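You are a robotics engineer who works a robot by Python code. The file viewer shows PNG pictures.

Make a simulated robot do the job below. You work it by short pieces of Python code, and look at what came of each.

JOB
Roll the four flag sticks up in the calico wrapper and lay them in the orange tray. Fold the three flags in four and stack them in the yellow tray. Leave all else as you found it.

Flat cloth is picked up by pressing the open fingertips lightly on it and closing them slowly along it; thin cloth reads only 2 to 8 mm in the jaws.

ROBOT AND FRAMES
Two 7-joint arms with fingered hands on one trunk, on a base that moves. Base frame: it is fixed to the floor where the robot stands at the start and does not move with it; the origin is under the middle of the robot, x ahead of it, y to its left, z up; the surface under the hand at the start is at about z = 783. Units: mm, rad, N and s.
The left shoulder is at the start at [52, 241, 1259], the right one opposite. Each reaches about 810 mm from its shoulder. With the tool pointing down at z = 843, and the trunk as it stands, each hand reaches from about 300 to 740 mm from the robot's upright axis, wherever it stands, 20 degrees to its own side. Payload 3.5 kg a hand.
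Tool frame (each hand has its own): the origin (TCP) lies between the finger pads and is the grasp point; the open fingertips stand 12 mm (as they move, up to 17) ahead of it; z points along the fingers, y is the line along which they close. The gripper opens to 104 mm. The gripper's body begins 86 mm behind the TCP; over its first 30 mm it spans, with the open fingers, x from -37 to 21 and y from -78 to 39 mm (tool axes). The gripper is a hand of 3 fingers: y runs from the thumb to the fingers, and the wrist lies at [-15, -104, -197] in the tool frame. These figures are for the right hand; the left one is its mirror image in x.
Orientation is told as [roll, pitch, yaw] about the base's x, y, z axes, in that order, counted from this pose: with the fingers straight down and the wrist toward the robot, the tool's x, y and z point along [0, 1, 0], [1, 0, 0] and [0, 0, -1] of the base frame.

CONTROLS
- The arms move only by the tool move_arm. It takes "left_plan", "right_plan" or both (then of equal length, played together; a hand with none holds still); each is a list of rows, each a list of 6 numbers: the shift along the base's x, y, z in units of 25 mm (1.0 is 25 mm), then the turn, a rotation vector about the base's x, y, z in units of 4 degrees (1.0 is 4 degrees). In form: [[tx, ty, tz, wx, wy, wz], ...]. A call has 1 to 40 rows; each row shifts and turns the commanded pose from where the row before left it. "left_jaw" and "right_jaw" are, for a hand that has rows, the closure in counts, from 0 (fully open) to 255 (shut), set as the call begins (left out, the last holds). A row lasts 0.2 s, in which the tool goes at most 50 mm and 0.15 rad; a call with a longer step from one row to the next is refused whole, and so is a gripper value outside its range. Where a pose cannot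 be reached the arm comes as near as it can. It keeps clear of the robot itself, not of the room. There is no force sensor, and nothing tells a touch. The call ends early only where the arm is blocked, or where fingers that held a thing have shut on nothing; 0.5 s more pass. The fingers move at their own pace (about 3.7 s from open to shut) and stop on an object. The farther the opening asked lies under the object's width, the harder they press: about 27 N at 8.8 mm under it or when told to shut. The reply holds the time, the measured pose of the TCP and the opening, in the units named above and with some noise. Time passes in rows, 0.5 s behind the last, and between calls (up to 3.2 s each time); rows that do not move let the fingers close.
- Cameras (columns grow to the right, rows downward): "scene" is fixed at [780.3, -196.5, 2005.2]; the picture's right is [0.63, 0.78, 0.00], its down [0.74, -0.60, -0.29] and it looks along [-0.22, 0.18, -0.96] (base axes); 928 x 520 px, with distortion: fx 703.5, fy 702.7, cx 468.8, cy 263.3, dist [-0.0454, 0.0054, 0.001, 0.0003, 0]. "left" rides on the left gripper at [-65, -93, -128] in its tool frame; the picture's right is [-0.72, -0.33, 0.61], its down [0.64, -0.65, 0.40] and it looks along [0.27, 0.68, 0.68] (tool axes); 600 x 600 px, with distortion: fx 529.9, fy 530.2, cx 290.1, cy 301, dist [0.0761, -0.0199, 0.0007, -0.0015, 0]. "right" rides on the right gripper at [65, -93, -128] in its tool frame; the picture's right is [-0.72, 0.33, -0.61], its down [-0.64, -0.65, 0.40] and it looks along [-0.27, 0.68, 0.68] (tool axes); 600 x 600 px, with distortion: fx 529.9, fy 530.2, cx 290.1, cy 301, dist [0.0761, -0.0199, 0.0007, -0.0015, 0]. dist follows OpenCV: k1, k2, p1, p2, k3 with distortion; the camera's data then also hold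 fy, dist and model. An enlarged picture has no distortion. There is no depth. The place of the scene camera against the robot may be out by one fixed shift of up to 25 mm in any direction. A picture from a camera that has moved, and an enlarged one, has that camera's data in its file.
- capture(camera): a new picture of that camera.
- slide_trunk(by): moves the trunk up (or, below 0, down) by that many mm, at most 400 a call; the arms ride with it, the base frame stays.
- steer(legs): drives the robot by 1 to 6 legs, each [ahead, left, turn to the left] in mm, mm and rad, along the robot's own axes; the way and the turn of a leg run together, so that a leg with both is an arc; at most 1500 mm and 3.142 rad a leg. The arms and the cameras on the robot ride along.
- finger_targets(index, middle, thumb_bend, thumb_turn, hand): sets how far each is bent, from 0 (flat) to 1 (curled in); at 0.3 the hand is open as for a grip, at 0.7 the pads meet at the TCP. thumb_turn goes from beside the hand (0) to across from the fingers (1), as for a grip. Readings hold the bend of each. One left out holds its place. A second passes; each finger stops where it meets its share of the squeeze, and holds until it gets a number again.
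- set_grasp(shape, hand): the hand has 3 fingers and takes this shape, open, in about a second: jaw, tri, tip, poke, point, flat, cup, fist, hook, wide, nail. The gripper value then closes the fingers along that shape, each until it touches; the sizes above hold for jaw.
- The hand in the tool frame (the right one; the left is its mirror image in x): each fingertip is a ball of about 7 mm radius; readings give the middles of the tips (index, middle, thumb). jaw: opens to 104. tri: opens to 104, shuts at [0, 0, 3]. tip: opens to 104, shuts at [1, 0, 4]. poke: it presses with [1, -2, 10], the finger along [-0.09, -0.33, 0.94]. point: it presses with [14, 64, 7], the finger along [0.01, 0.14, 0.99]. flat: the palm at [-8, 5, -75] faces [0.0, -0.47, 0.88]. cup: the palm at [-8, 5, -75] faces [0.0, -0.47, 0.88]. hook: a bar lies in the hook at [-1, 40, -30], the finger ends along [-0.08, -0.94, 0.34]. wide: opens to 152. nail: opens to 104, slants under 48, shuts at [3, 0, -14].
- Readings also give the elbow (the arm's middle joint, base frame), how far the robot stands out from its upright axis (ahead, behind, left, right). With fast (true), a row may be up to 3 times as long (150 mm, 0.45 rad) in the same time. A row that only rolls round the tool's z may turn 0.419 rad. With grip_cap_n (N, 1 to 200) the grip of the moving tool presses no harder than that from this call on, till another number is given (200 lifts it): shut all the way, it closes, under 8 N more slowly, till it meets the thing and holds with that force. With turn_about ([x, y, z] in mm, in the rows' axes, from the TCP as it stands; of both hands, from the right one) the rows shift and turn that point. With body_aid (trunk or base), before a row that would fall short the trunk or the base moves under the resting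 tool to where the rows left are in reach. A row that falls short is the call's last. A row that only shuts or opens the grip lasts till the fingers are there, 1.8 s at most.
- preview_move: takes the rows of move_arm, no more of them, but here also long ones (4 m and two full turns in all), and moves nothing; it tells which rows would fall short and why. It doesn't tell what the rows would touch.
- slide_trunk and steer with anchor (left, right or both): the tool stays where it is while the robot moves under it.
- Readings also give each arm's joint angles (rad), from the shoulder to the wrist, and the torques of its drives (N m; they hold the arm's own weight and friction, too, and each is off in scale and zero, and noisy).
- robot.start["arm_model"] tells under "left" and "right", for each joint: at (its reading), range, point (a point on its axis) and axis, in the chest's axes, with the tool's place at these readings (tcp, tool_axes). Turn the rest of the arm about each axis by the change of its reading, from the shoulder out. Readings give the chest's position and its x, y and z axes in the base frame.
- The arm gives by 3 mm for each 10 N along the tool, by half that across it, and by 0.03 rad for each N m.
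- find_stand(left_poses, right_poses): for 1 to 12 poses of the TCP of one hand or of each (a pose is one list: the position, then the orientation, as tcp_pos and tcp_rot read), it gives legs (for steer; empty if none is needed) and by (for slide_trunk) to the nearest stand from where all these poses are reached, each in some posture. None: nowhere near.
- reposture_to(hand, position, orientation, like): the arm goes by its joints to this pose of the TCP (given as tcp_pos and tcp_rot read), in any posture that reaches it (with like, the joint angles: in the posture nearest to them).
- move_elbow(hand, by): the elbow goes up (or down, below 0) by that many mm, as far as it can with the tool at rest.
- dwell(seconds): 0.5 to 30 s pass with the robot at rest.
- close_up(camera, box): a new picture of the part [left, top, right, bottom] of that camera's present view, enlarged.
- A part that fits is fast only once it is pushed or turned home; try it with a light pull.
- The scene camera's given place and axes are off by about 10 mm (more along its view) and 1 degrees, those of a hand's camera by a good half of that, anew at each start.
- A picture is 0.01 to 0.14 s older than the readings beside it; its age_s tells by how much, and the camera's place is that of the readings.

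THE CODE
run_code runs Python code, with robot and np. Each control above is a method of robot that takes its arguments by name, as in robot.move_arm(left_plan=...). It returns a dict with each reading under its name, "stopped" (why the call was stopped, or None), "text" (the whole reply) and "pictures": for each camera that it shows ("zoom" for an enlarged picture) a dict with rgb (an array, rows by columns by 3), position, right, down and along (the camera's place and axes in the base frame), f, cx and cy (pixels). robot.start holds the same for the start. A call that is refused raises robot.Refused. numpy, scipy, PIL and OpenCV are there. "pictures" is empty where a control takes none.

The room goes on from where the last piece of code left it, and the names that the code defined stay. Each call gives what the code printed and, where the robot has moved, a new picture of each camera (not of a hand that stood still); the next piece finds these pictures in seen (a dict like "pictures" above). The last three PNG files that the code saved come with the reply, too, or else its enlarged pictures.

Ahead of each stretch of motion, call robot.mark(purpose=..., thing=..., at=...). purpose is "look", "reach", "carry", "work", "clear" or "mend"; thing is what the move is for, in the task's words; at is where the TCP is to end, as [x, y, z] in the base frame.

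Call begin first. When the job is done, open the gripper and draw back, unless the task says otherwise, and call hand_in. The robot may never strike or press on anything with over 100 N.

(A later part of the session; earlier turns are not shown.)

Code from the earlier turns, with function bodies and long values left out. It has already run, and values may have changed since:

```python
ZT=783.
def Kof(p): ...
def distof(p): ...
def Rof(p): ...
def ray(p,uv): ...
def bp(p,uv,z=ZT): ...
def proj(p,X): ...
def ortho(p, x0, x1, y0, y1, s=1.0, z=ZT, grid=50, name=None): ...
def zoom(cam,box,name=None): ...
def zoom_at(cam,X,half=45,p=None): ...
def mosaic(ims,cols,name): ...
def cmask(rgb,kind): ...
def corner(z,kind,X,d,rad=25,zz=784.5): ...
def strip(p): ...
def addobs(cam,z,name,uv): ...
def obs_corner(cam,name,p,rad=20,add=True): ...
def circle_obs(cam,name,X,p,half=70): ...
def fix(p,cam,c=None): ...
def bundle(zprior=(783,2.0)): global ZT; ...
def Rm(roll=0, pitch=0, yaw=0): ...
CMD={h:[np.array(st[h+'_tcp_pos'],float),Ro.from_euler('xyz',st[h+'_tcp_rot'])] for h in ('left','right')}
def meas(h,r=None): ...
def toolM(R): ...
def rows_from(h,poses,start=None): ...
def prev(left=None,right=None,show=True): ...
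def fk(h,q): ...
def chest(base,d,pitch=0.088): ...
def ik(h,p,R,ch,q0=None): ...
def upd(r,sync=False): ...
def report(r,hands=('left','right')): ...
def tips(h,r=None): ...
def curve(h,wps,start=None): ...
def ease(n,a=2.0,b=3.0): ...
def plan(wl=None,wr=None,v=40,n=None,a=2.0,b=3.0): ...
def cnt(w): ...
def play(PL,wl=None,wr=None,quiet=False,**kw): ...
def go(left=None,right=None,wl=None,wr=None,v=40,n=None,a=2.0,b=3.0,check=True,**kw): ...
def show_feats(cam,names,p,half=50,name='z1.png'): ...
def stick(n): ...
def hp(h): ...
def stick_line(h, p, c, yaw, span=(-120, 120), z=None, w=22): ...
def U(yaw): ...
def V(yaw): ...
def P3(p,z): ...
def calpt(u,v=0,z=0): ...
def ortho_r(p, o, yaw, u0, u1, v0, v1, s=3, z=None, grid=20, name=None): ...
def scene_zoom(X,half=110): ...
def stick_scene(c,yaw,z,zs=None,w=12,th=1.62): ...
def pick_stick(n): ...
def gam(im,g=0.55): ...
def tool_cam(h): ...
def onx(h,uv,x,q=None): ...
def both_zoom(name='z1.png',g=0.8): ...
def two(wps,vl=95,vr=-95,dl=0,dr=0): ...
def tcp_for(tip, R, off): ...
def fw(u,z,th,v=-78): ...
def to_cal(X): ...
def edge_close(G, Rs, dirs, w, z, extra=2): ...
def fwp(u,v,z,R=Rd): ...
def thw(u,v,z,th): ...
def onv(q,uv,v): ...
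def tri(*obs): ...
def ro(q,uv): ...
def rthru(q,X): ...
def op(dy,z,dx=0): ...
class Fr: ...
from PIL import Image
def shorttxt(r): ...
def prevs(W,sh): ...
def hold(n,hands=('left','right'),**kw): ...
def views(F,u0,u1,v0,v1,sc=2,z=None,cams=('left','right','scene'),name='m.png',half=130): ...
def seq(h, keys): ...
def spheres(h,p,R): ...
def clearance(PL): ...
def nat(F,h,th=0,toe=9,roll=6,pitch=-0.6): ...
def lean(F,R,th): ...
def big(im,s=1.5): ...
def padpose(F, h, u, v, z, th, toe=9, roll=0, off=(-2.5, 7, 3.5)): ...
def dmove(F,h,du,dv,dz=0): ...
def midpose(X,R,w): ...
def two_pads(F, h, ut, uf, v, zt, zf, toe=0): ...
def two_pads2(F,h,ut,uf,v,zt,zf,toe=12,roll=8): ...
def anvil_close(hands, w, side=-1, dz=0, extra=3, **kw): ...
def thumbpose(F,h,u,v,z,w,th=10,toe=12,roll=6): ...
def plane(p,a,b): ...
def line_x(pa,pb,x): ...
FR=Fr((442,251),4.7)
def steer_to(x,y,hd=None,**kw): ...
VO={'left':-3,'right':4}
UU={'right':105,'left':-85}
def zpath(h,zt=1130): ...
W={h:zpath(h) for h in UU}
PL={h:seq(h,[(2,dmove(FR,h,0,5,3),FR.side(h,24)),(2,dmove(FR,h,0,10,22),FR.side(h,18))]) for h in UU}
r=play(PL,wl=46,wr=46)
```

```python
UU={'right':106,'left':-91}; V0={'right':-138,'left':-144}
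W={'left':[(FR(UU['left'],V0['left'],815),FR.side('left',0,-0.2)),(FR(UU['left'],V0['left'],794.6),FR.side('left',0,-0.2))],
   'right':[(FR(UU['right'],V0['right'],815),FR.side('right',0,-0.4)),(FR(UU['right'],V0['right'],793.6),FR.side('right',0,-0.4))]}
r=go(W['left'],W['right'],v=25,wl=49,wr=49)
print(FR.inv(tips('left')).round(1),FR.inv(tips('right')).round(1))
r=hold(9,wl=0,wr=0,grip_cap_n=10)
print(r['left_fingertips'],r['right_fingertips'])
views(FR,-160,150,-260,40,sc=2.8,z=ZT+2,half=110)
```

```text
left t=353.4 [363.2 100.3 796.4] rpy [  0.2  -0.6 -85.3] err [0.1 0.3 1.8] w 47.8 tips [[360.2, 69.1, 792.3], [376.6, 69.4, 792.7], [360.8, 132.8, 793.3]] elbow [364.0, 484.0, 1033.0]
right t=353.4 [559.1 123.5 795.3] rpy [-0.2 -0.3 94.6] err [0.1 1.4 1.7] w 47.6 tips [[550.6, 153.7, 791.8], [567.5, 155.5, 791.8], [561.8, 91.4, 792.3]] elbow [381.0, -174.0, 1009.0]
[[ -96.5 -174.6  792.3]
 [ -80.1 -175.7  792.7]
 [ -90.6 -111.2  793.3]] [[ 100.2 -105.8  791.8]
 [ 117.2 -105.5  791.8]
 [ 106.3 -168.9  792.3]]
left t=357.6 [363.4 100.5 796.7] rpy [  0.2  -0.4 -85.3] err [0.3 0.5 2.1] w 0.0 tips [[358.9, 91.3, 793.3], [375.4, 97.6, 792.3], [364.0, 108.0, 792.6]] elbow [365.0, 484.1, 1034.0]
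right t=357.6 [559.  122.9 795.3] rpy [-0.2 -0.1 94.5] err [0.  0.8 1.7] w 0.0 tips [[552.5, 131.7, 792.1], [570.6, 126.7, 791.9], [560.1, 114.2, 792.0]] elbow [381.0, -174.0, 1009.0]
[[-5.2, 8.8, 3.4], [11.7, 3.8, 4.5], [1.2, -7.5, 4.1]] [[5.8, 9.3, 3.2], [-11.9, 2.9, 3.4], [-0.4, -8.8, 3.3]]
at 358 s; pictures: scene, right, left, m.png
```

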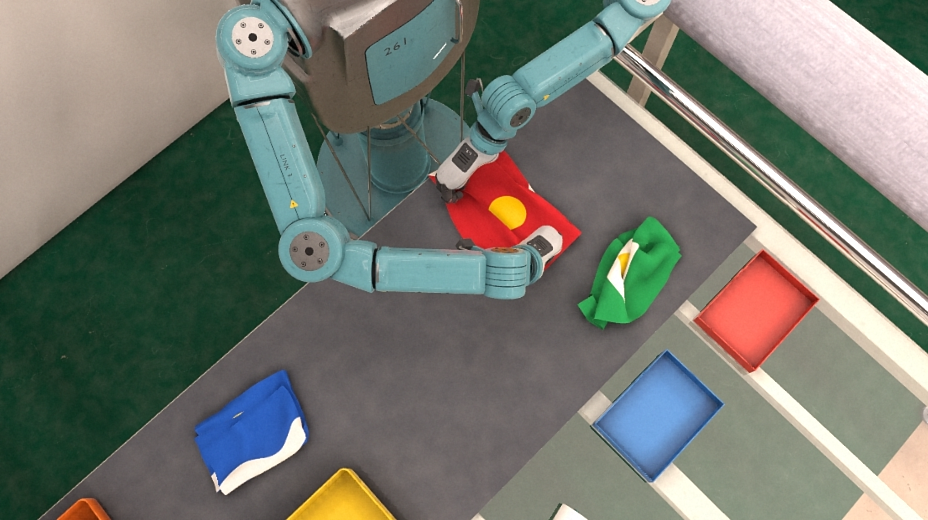

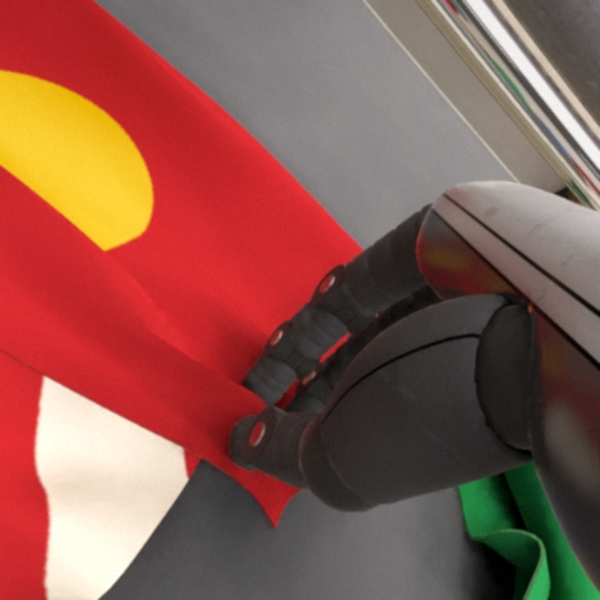

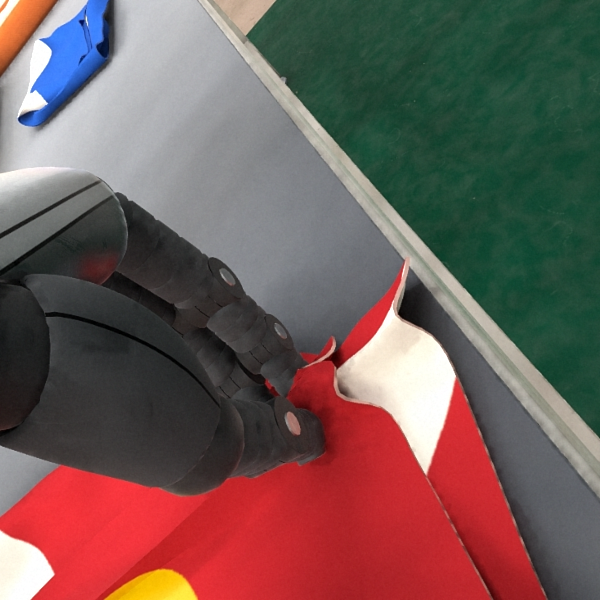

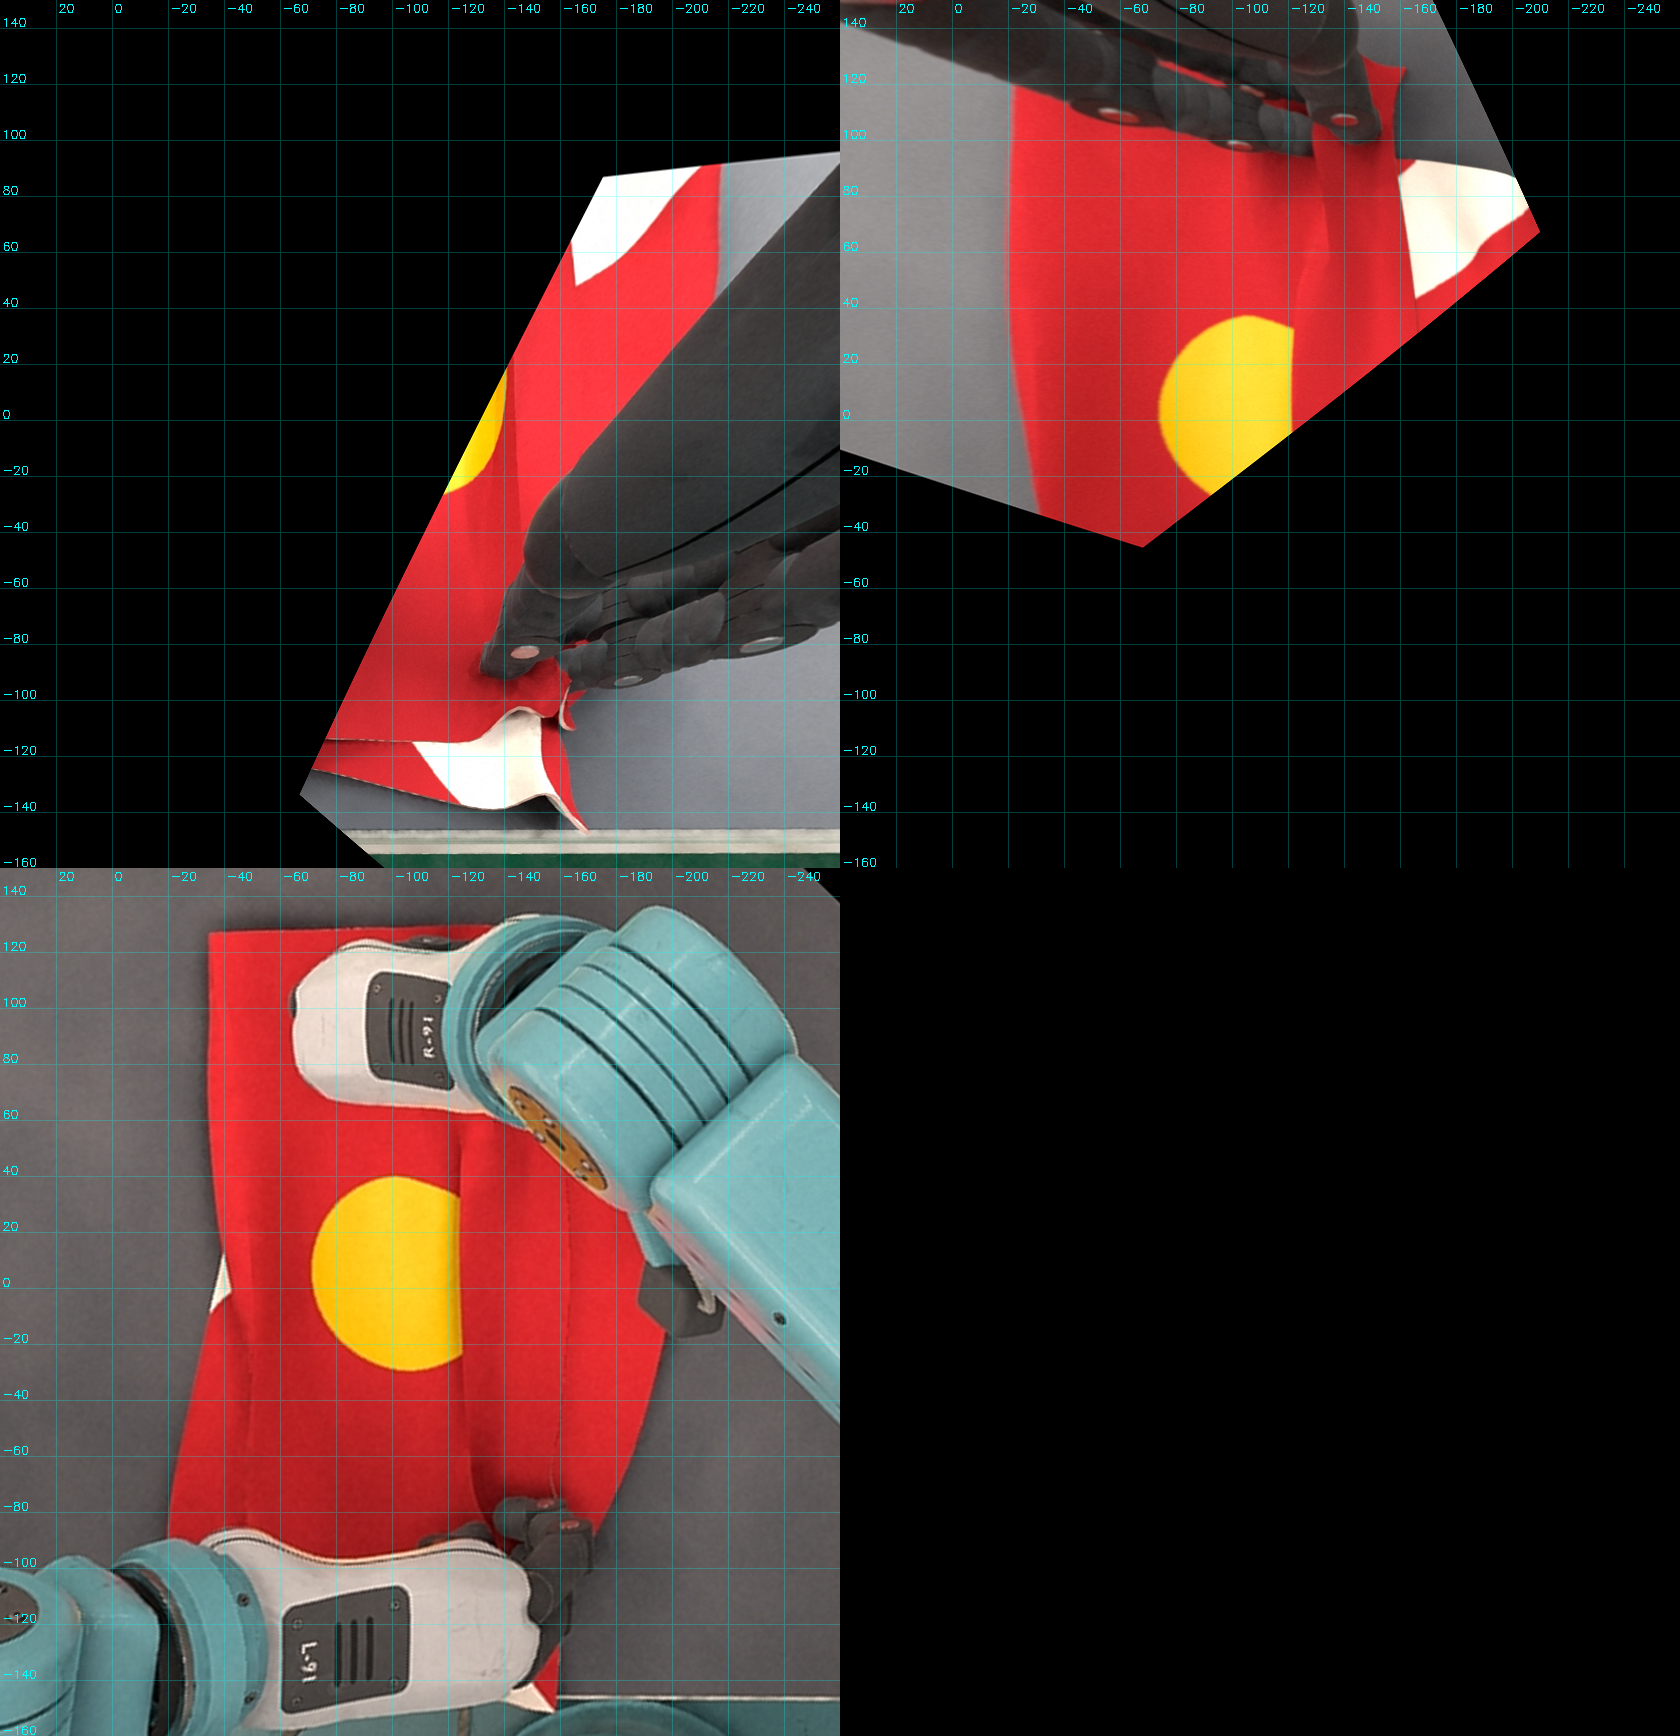

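```python
W={h:[(FR(UU[h],V0[h]+4,848),CMD[h][1])] for h in UU}
r=go(W['left'],W['right'],v=18)
```

```text
left t=359.3 [363.3 104.6 848. ] rpy [  0.1  -0.3 -85.3] err [0.5 0.6 0. ] w 0.0 tips [[359.1, 95.9, 845.0], [375.3, 101.7, 843.5], [363.5, 111.9, 844.5]] elbow [372.0, 490.0, 1062.0]
right t=359.3 [558.6 127.1 848.2] rpy [-0.1 -0.1 94.6] err [-0.   1.   0.2] w 0.0 tips [[552.1, 135.9, 845.0], [570.2, 131.0, 844.8], [560.0, 119.1, 845.1]] elbow [389.0, -179.0, 1030.0]
at 359 s; pictures: scene, right, left
```

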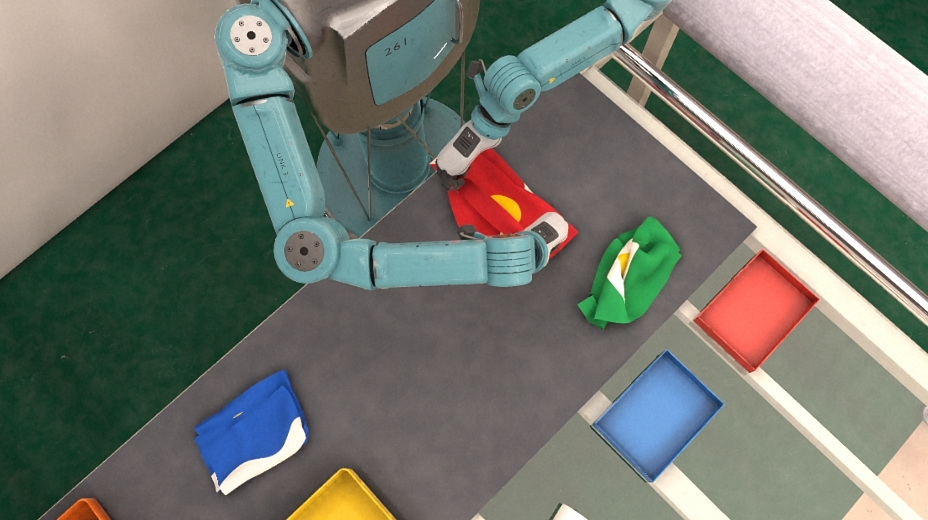

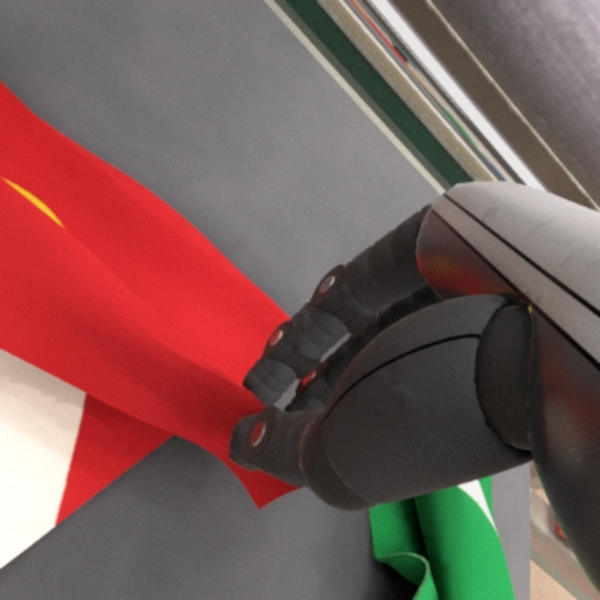

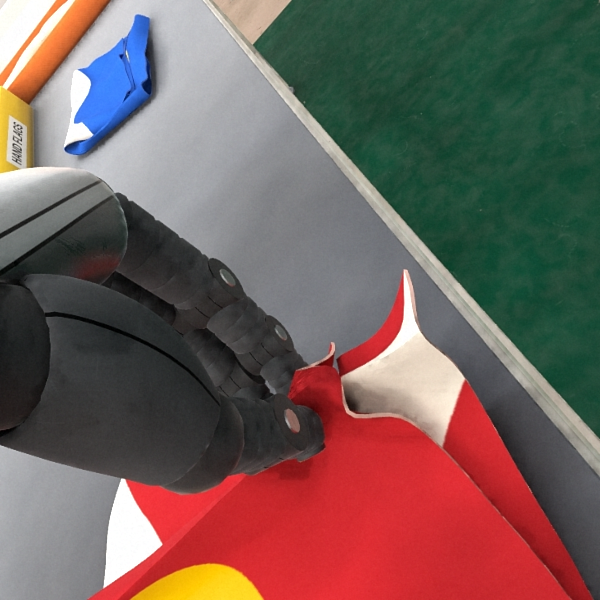

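```python
r=go(left=[(FR(UU['left'],-146,795.4),CMD['left'][1])],right=[(FR(UU['right'],-142,808),CMD['right'][1])],v=20,quiet=True)
PL={'left':seq('left',[(9,FR(UU['left'],-172,795.6),CMD['left'][1]),(1,FR(UU['left'],-172,795.6),CMD['left'][1]),(2,FR(UU['left'],-172,812),CMD['left'][1])])}
r=play(PL,wl=52)
views(FR,-160,150,-260,40,sc=2.8,z=ZT+2,half=110)
```

```text
left t=363.7 [364.5  73.1 811.3] rpy [  0.   -0.3 -85.3] err [-0.9  1.  -0.7] w 51.4 tips [[361.9, 39.9, 807.4], [378.5, 41.0, 807.1], [361.3, 106.3, 808.7]] elbow [373.0, 458.0, 1039.0]
at 364 s; pictures: scene, right, left, m.png
```

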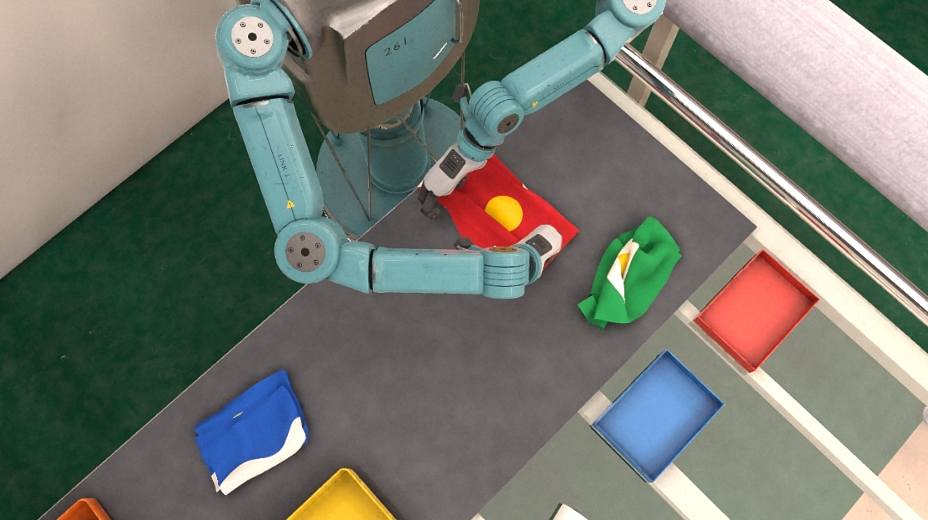

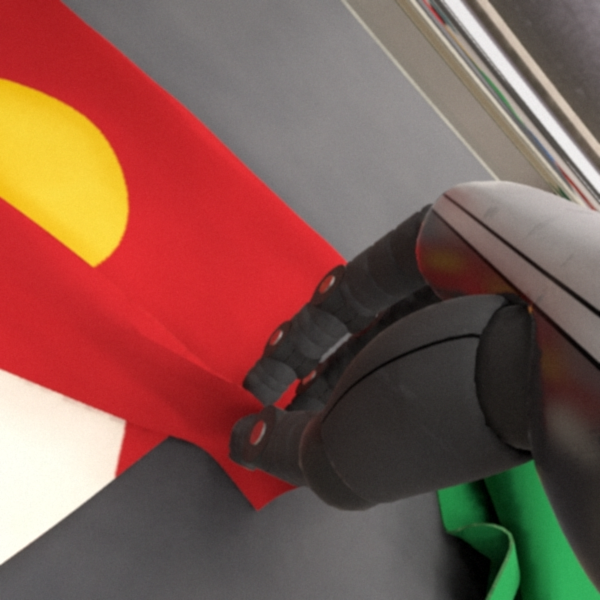

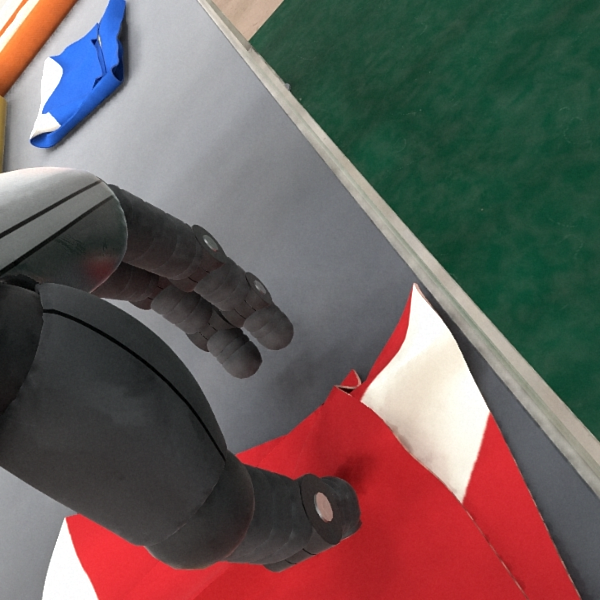

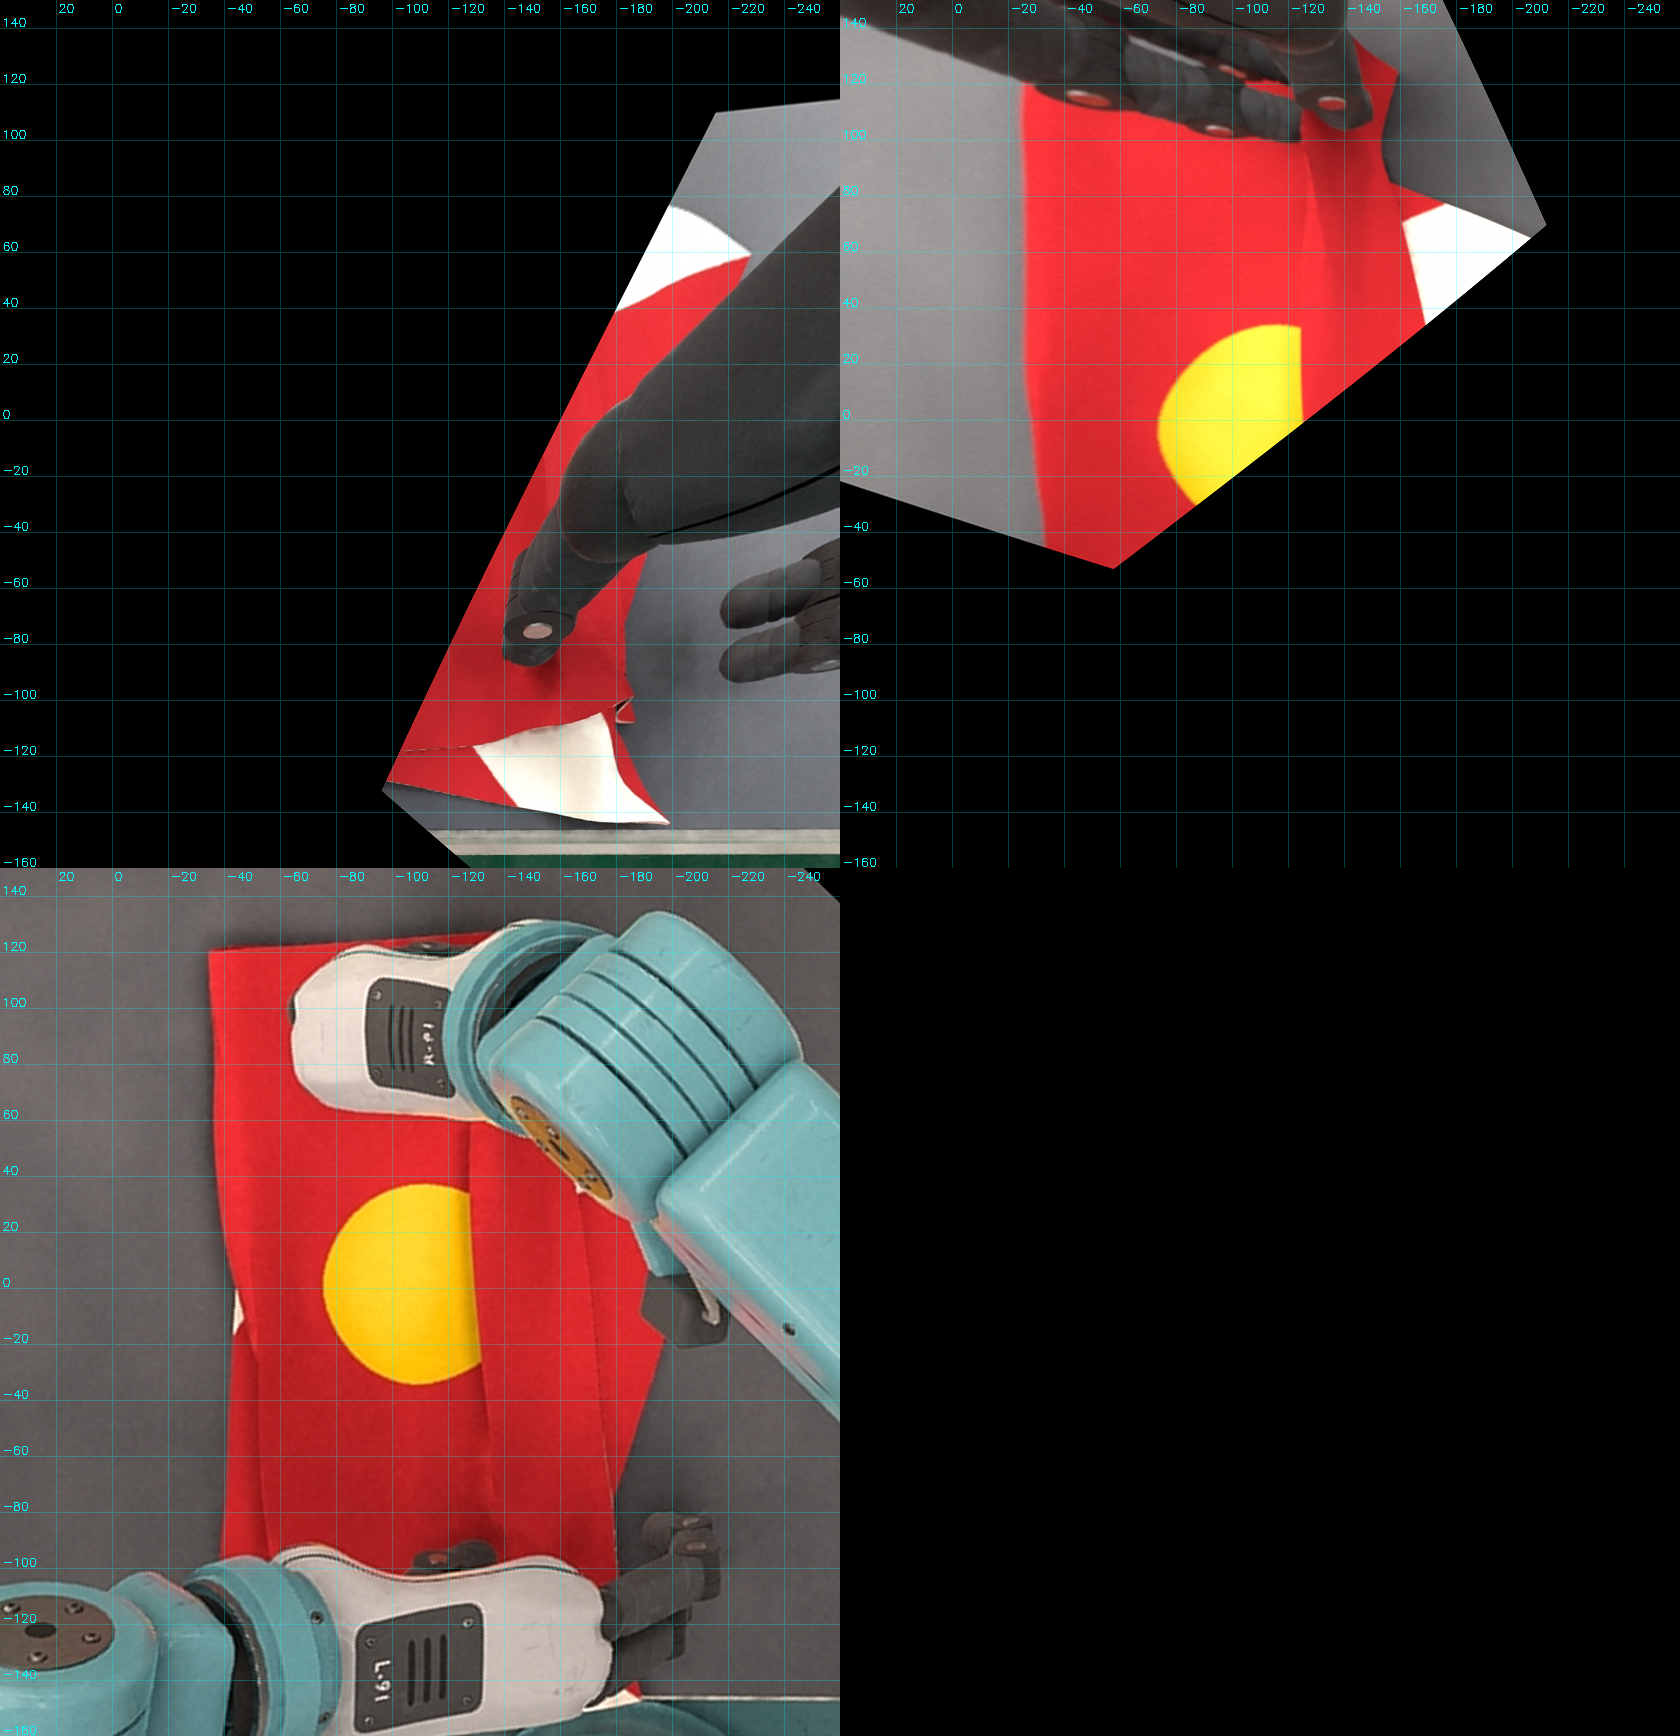

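```python
def sidepad(F,h,u,v,z,w,lean_,pad='thumb'):
    R=F.side(h,lean_,0); off=(0,-(w/2+7.3),3.2) if pad=='thumb' else (0,(w/2+7.3),3.6)
    return (tcp_for(F(u,v,z),R,off),R)
# left: wrist on +v side, so a lean toward +v lifts its fingers
PL={'left':seq('left',[(3,*sidepad(FR,'left',-90,-140,791.8,51.4,9))])}
r=play(PL,quiet=True); print(FR.inv(tips('left')).round(1))
PL={'left':seq('left',[(7,*sidepad(FR,'left',-88,-200,791.0,51.4,9))]),'right':seq('right',[(7,FR(UU['right'],-205,808),CMD['right'][1])])}
r=play(PL)
views(FR,-160,150,-300,0,sc=2.8,z=ZT+2,half=110)
```

```text
[[ -96.  -204.2  802.5]
 [ -79.4 -204.4  802.3]
 [ -90.9 -138.1  793. ]]
left t=366.4 [373.1  14.5 801.1] rpy [  0.3  -8.8 -85.3] err [-0.2  2.   1.8] w 51.2 tips [[370.5, -19.0, 802.1], [387.1, -17.8, 801.9], [370.8, 46.7, 793.1]] elbow [367.0, 426.0, 1013.0]
right t=366.4 [564.5  56.3 808.5] rpy [-0.2 -0.2 94.6] err [0.1 0.9 0.5] w 0.0 tips [[558.0, 65.1, 805.3], [576.1, 60.2, 805.1], [565.9, 48.3, 805.4]] elbow [365.0, -217.0, 1018.0]
at 366 s; pictures: scene, right, left, m.png
```

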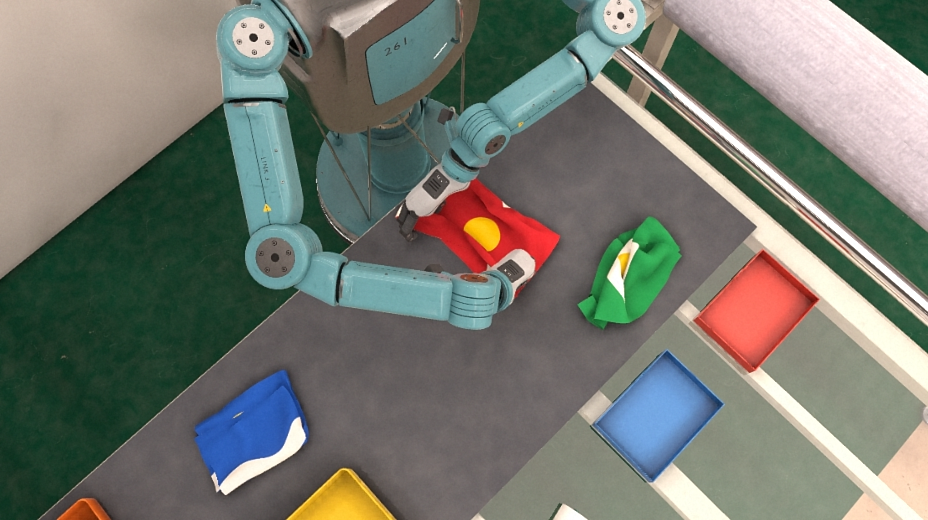

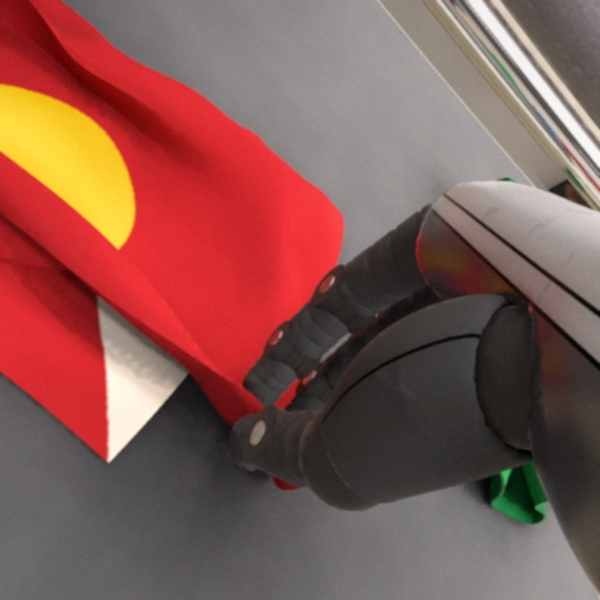

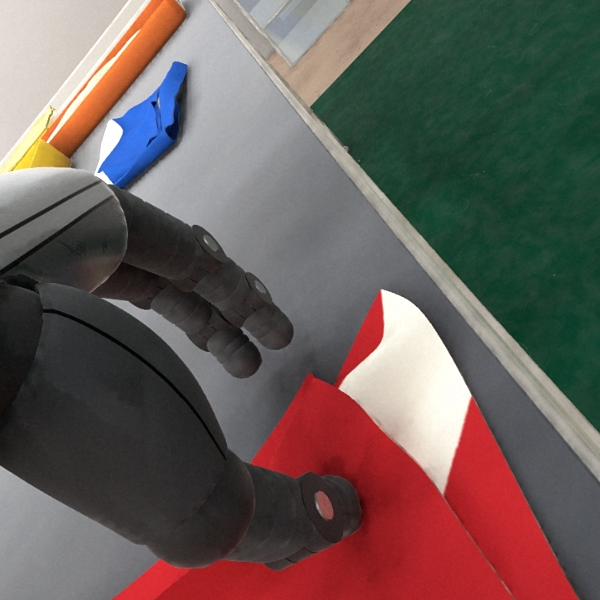

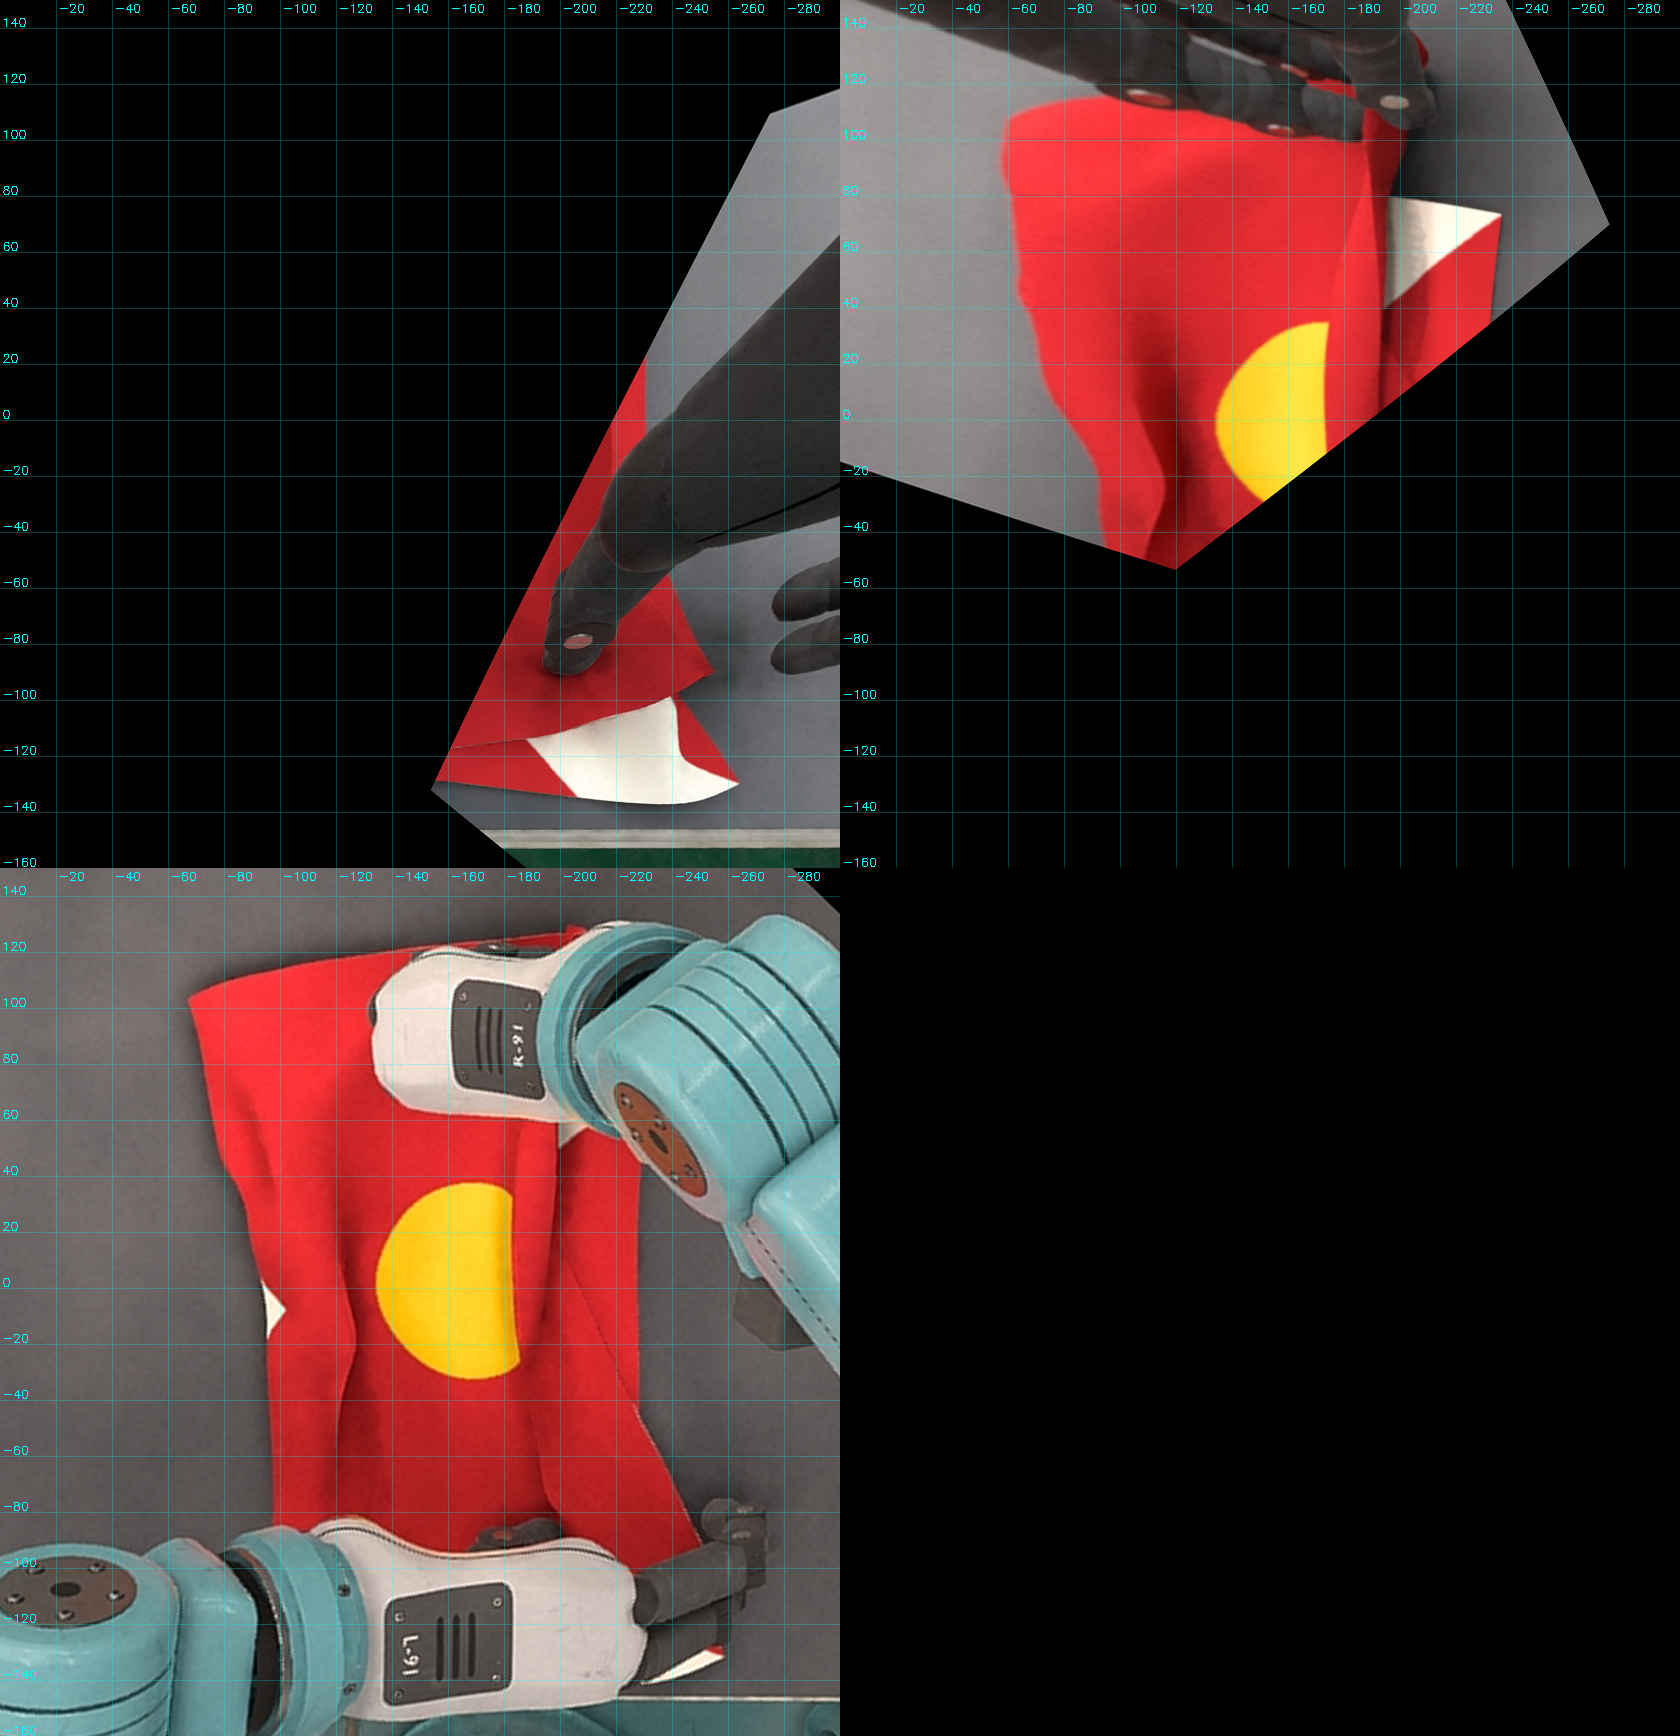

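```python
Rl=FR.side('left',0,-0.2)
r=go(left=[(dmove(FR,'left',0,6,14),FR.side('left',5,0)),(FR(-87,-190,808),Rl),(FR(-87,-190,794.8),Rl)],v=20,wl=50)
print(FR.inv(tips('left')).round(1))
r=hold(9,('left',),wl=0,grip_cap_n=10)
print(r['left_fingertips'])
r=go(left=[(FR(-87,-190,835),Rl)],right=[(FR(UU['right'],-200,850),CMD['right'][1])],v=18)
```

```text
left t=368.3 [370.3  54.7 797. ] rpy [  0.2  -0.7 -85.3] err [-0.6  0.2  2.2] w 49.6 tips [[366.9, 24.1, 793.5], [383.5, 23.4, 793.9], [367.9, 87.7, 793.6]] elbow [372.0, 440.0, 1029.0]
[[ -93.4 -220.   793.5]
 [ -76.9 -222.   793.9]
 [ -87.2 -156.7  793.6]]
left t=372.4 [369.9  53.7 797.2] rpy [  0.3  -0.7 -85.3] err [-1.  -0.8  2.4] w 4.8 tips [[364.9, 37.9, 794.5], [381.3, 47.1, 792.4], [368.5, 58.9, 795.5]] elbow [372.0, 439.0, 1029.0]
[[-6.3, 15.3, 2.9], [10.8, 7.5, 4.9], [-1.0, -5.3, 1.6]]
left t=373.9 [370.3  55.5 834.9] rpy [  0.2  -0.3 -85.2] err [-0.6  1.  -0.1] w 4.4 tips [[365.4, 41.0, 832.6], [381.7, 48.9, 830.1], [368.0, 58.8, 833.3]] elbow [380.0, 441.0, 1054.0]
right t=373.9 [563.9  60.3 850. ] rpy [-0.1 -0.1 94.5] err [-0.1 -0.1  0. ] w 0.0 tips [[557.4, 69.1, 846.8], [575.5, 64.1, 846.6], [565.2, 52.3, 846.9]] elbow [371.0, -221.0, 1038.0]
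at 374 s; pictures: scene, right, left
```

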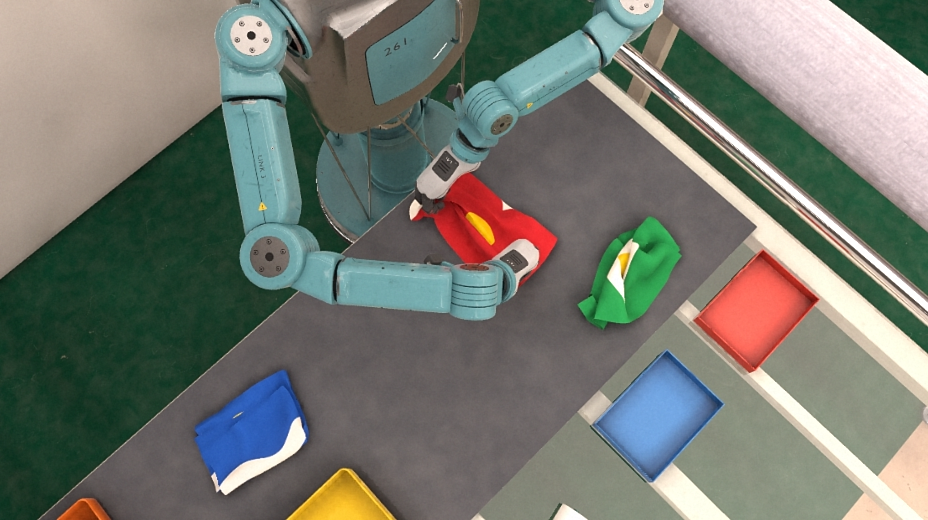

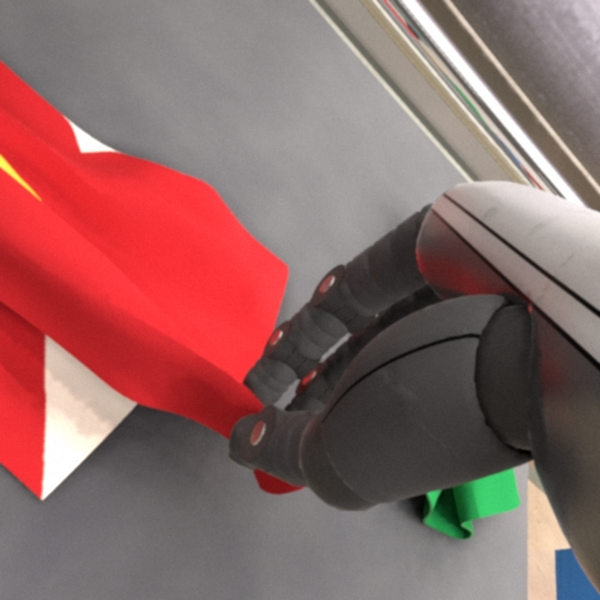

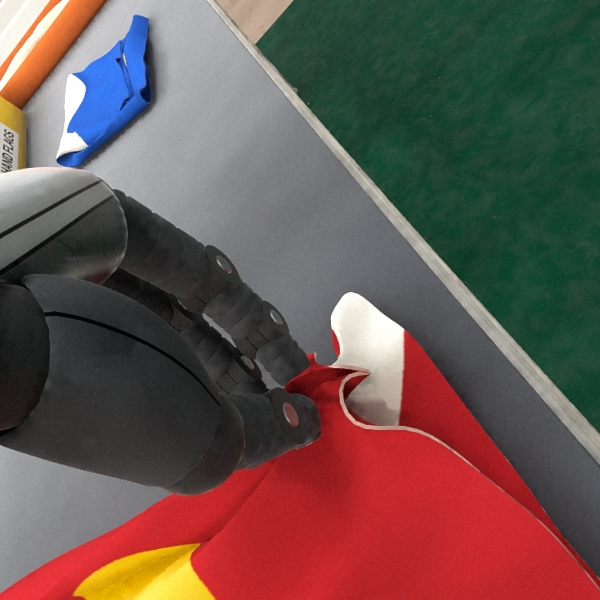

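```python
robot.mark(purpose='work',thing='red flag, first fold',at=FR(108,-225,1105).tolist())
r=go(left=[(FR(-89,-190,940),Rl),(FR(-90,-225,1078),Rl)],right=[(FR(107,-195,965),CMD['right'][1]),(FR(108,-225,1105),CMD['right'][1])],v=32)
ps=scene_zoom(FR(0,-220,950),110); Image.fromarray(ps['rgb']).save('z.png')
```

```text
left t=376.6 [ 369.8   20.5 1078. ] rpy [  0.2  -0.3 -85.3] err [-0.9  1.1  0. ] w 4.4 tips [[364.9, 6.0, 1075.7], [381.2, 13.9, 1073.2], [367.5, 23.8, 1076.4]] elbow [388.0, 394.0, 1194.0]
right t=376.6 [ 567.4   36.7 1105.5] rpy [ 0.2 -0.5 94.6] err [-0.7  1.1  0.5] w 0.0 tips [[560.9, 45.5, 1102.4], [579.0, 40.6, 1102.1], [568.7, 28.7, 1102.3]] elbow [396.0, -208.0, 1158.0]
at 377 s; pictures: scene, right, left, z.png
```

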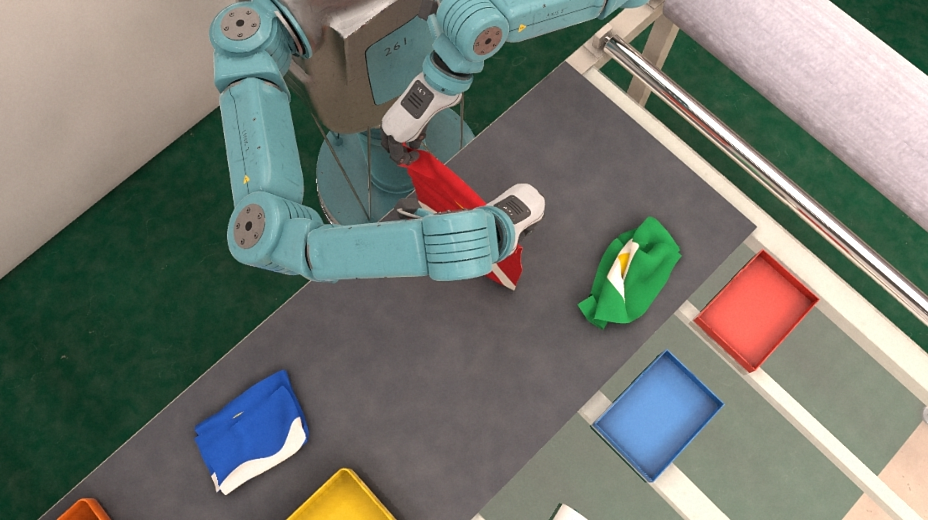

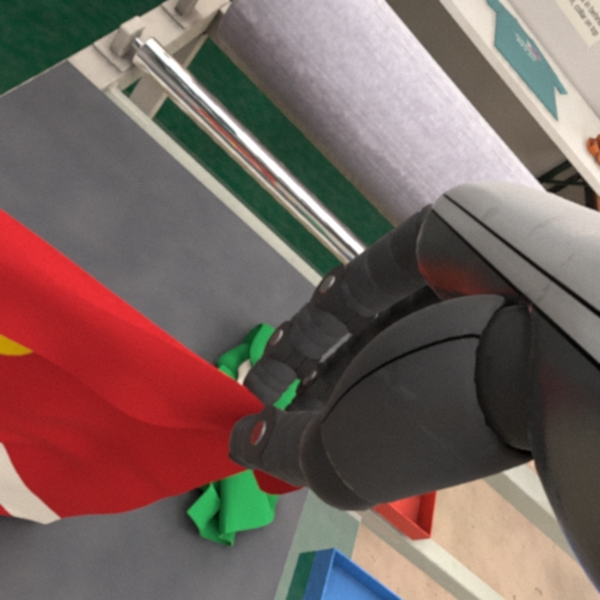

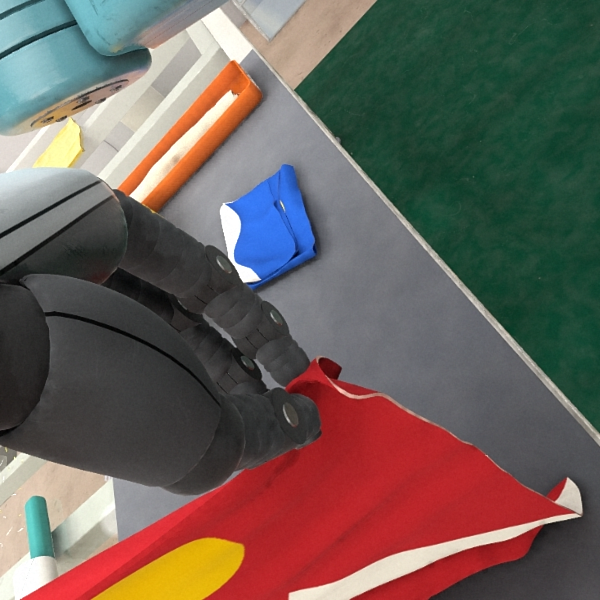

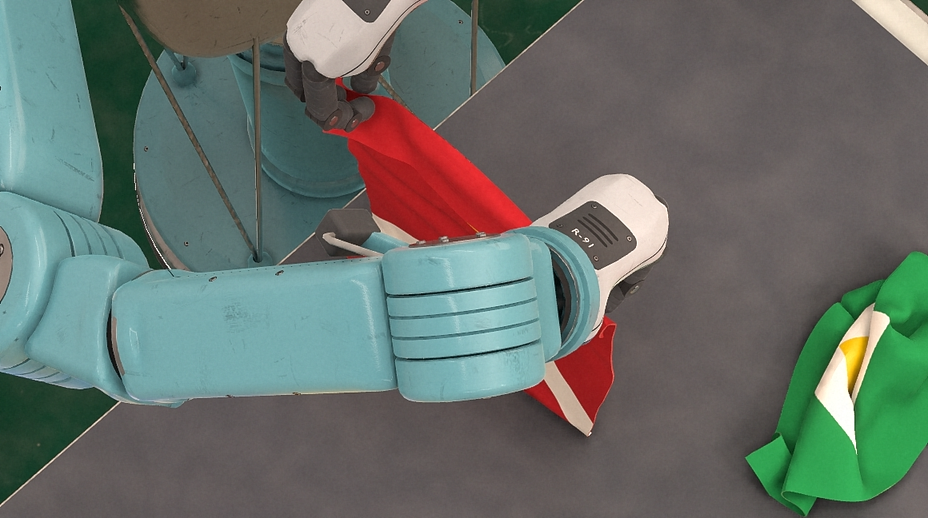

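```python
pl=fix(hp('left'),'left'); pr=fix(hp('right'),'right')
for nm,p,uv in [('far corner, scene',ps,(590,435)),('far edge bend, scene',ps,(615,322)),('near c1',pl,(570,478)),('near c2',pl,(582,514)),('near bottom',pl,(525,555))]:
    print(nm,[FR.inv(bp(p,uv,z)).round(0).ravel().tolist() for z in (785,810,840,880)])
a=zoom('left',[420,400,600,580]); b=zoom('right',[0,380,220,600]); mosaic([gam(a['rgb']),gam(b['rgb'])],2,'m.png')
```

```text
far corner, scene [[121.0, -209.0, 785.0], [124.0, -215.0, 810.0], [129.0, -221.0, 840.0], [134.0, -230.0, 880.0]]
far edge bend, scene [[70.0, -132.0, 785.0], [75.0, -139.0, 810.0], [81.0, -147.0, 840.0], [88.0, -159.0, 880.0]]
near c1 [[-117.0, -245.0, 785.0], [-119.0, -239.0, 810.0], [-122.0, -230.0, 840.0], [-126.0, -219.0, 880.0]]
near c2 [[-108.0, -224.0, 785.0], [-111.0, -218.0, 810.0], [-115.0, -212.0, 840.0], [-119.0, -203.0, 880.0]]
near bottom [[-61.0, -221.0, 785.0], [-67.0, -216.0, 810.0], [-73.0, -209.0, 840.0], [-83.0, -200.0, 880.0]]
at 379 s; pictures: m.png
```

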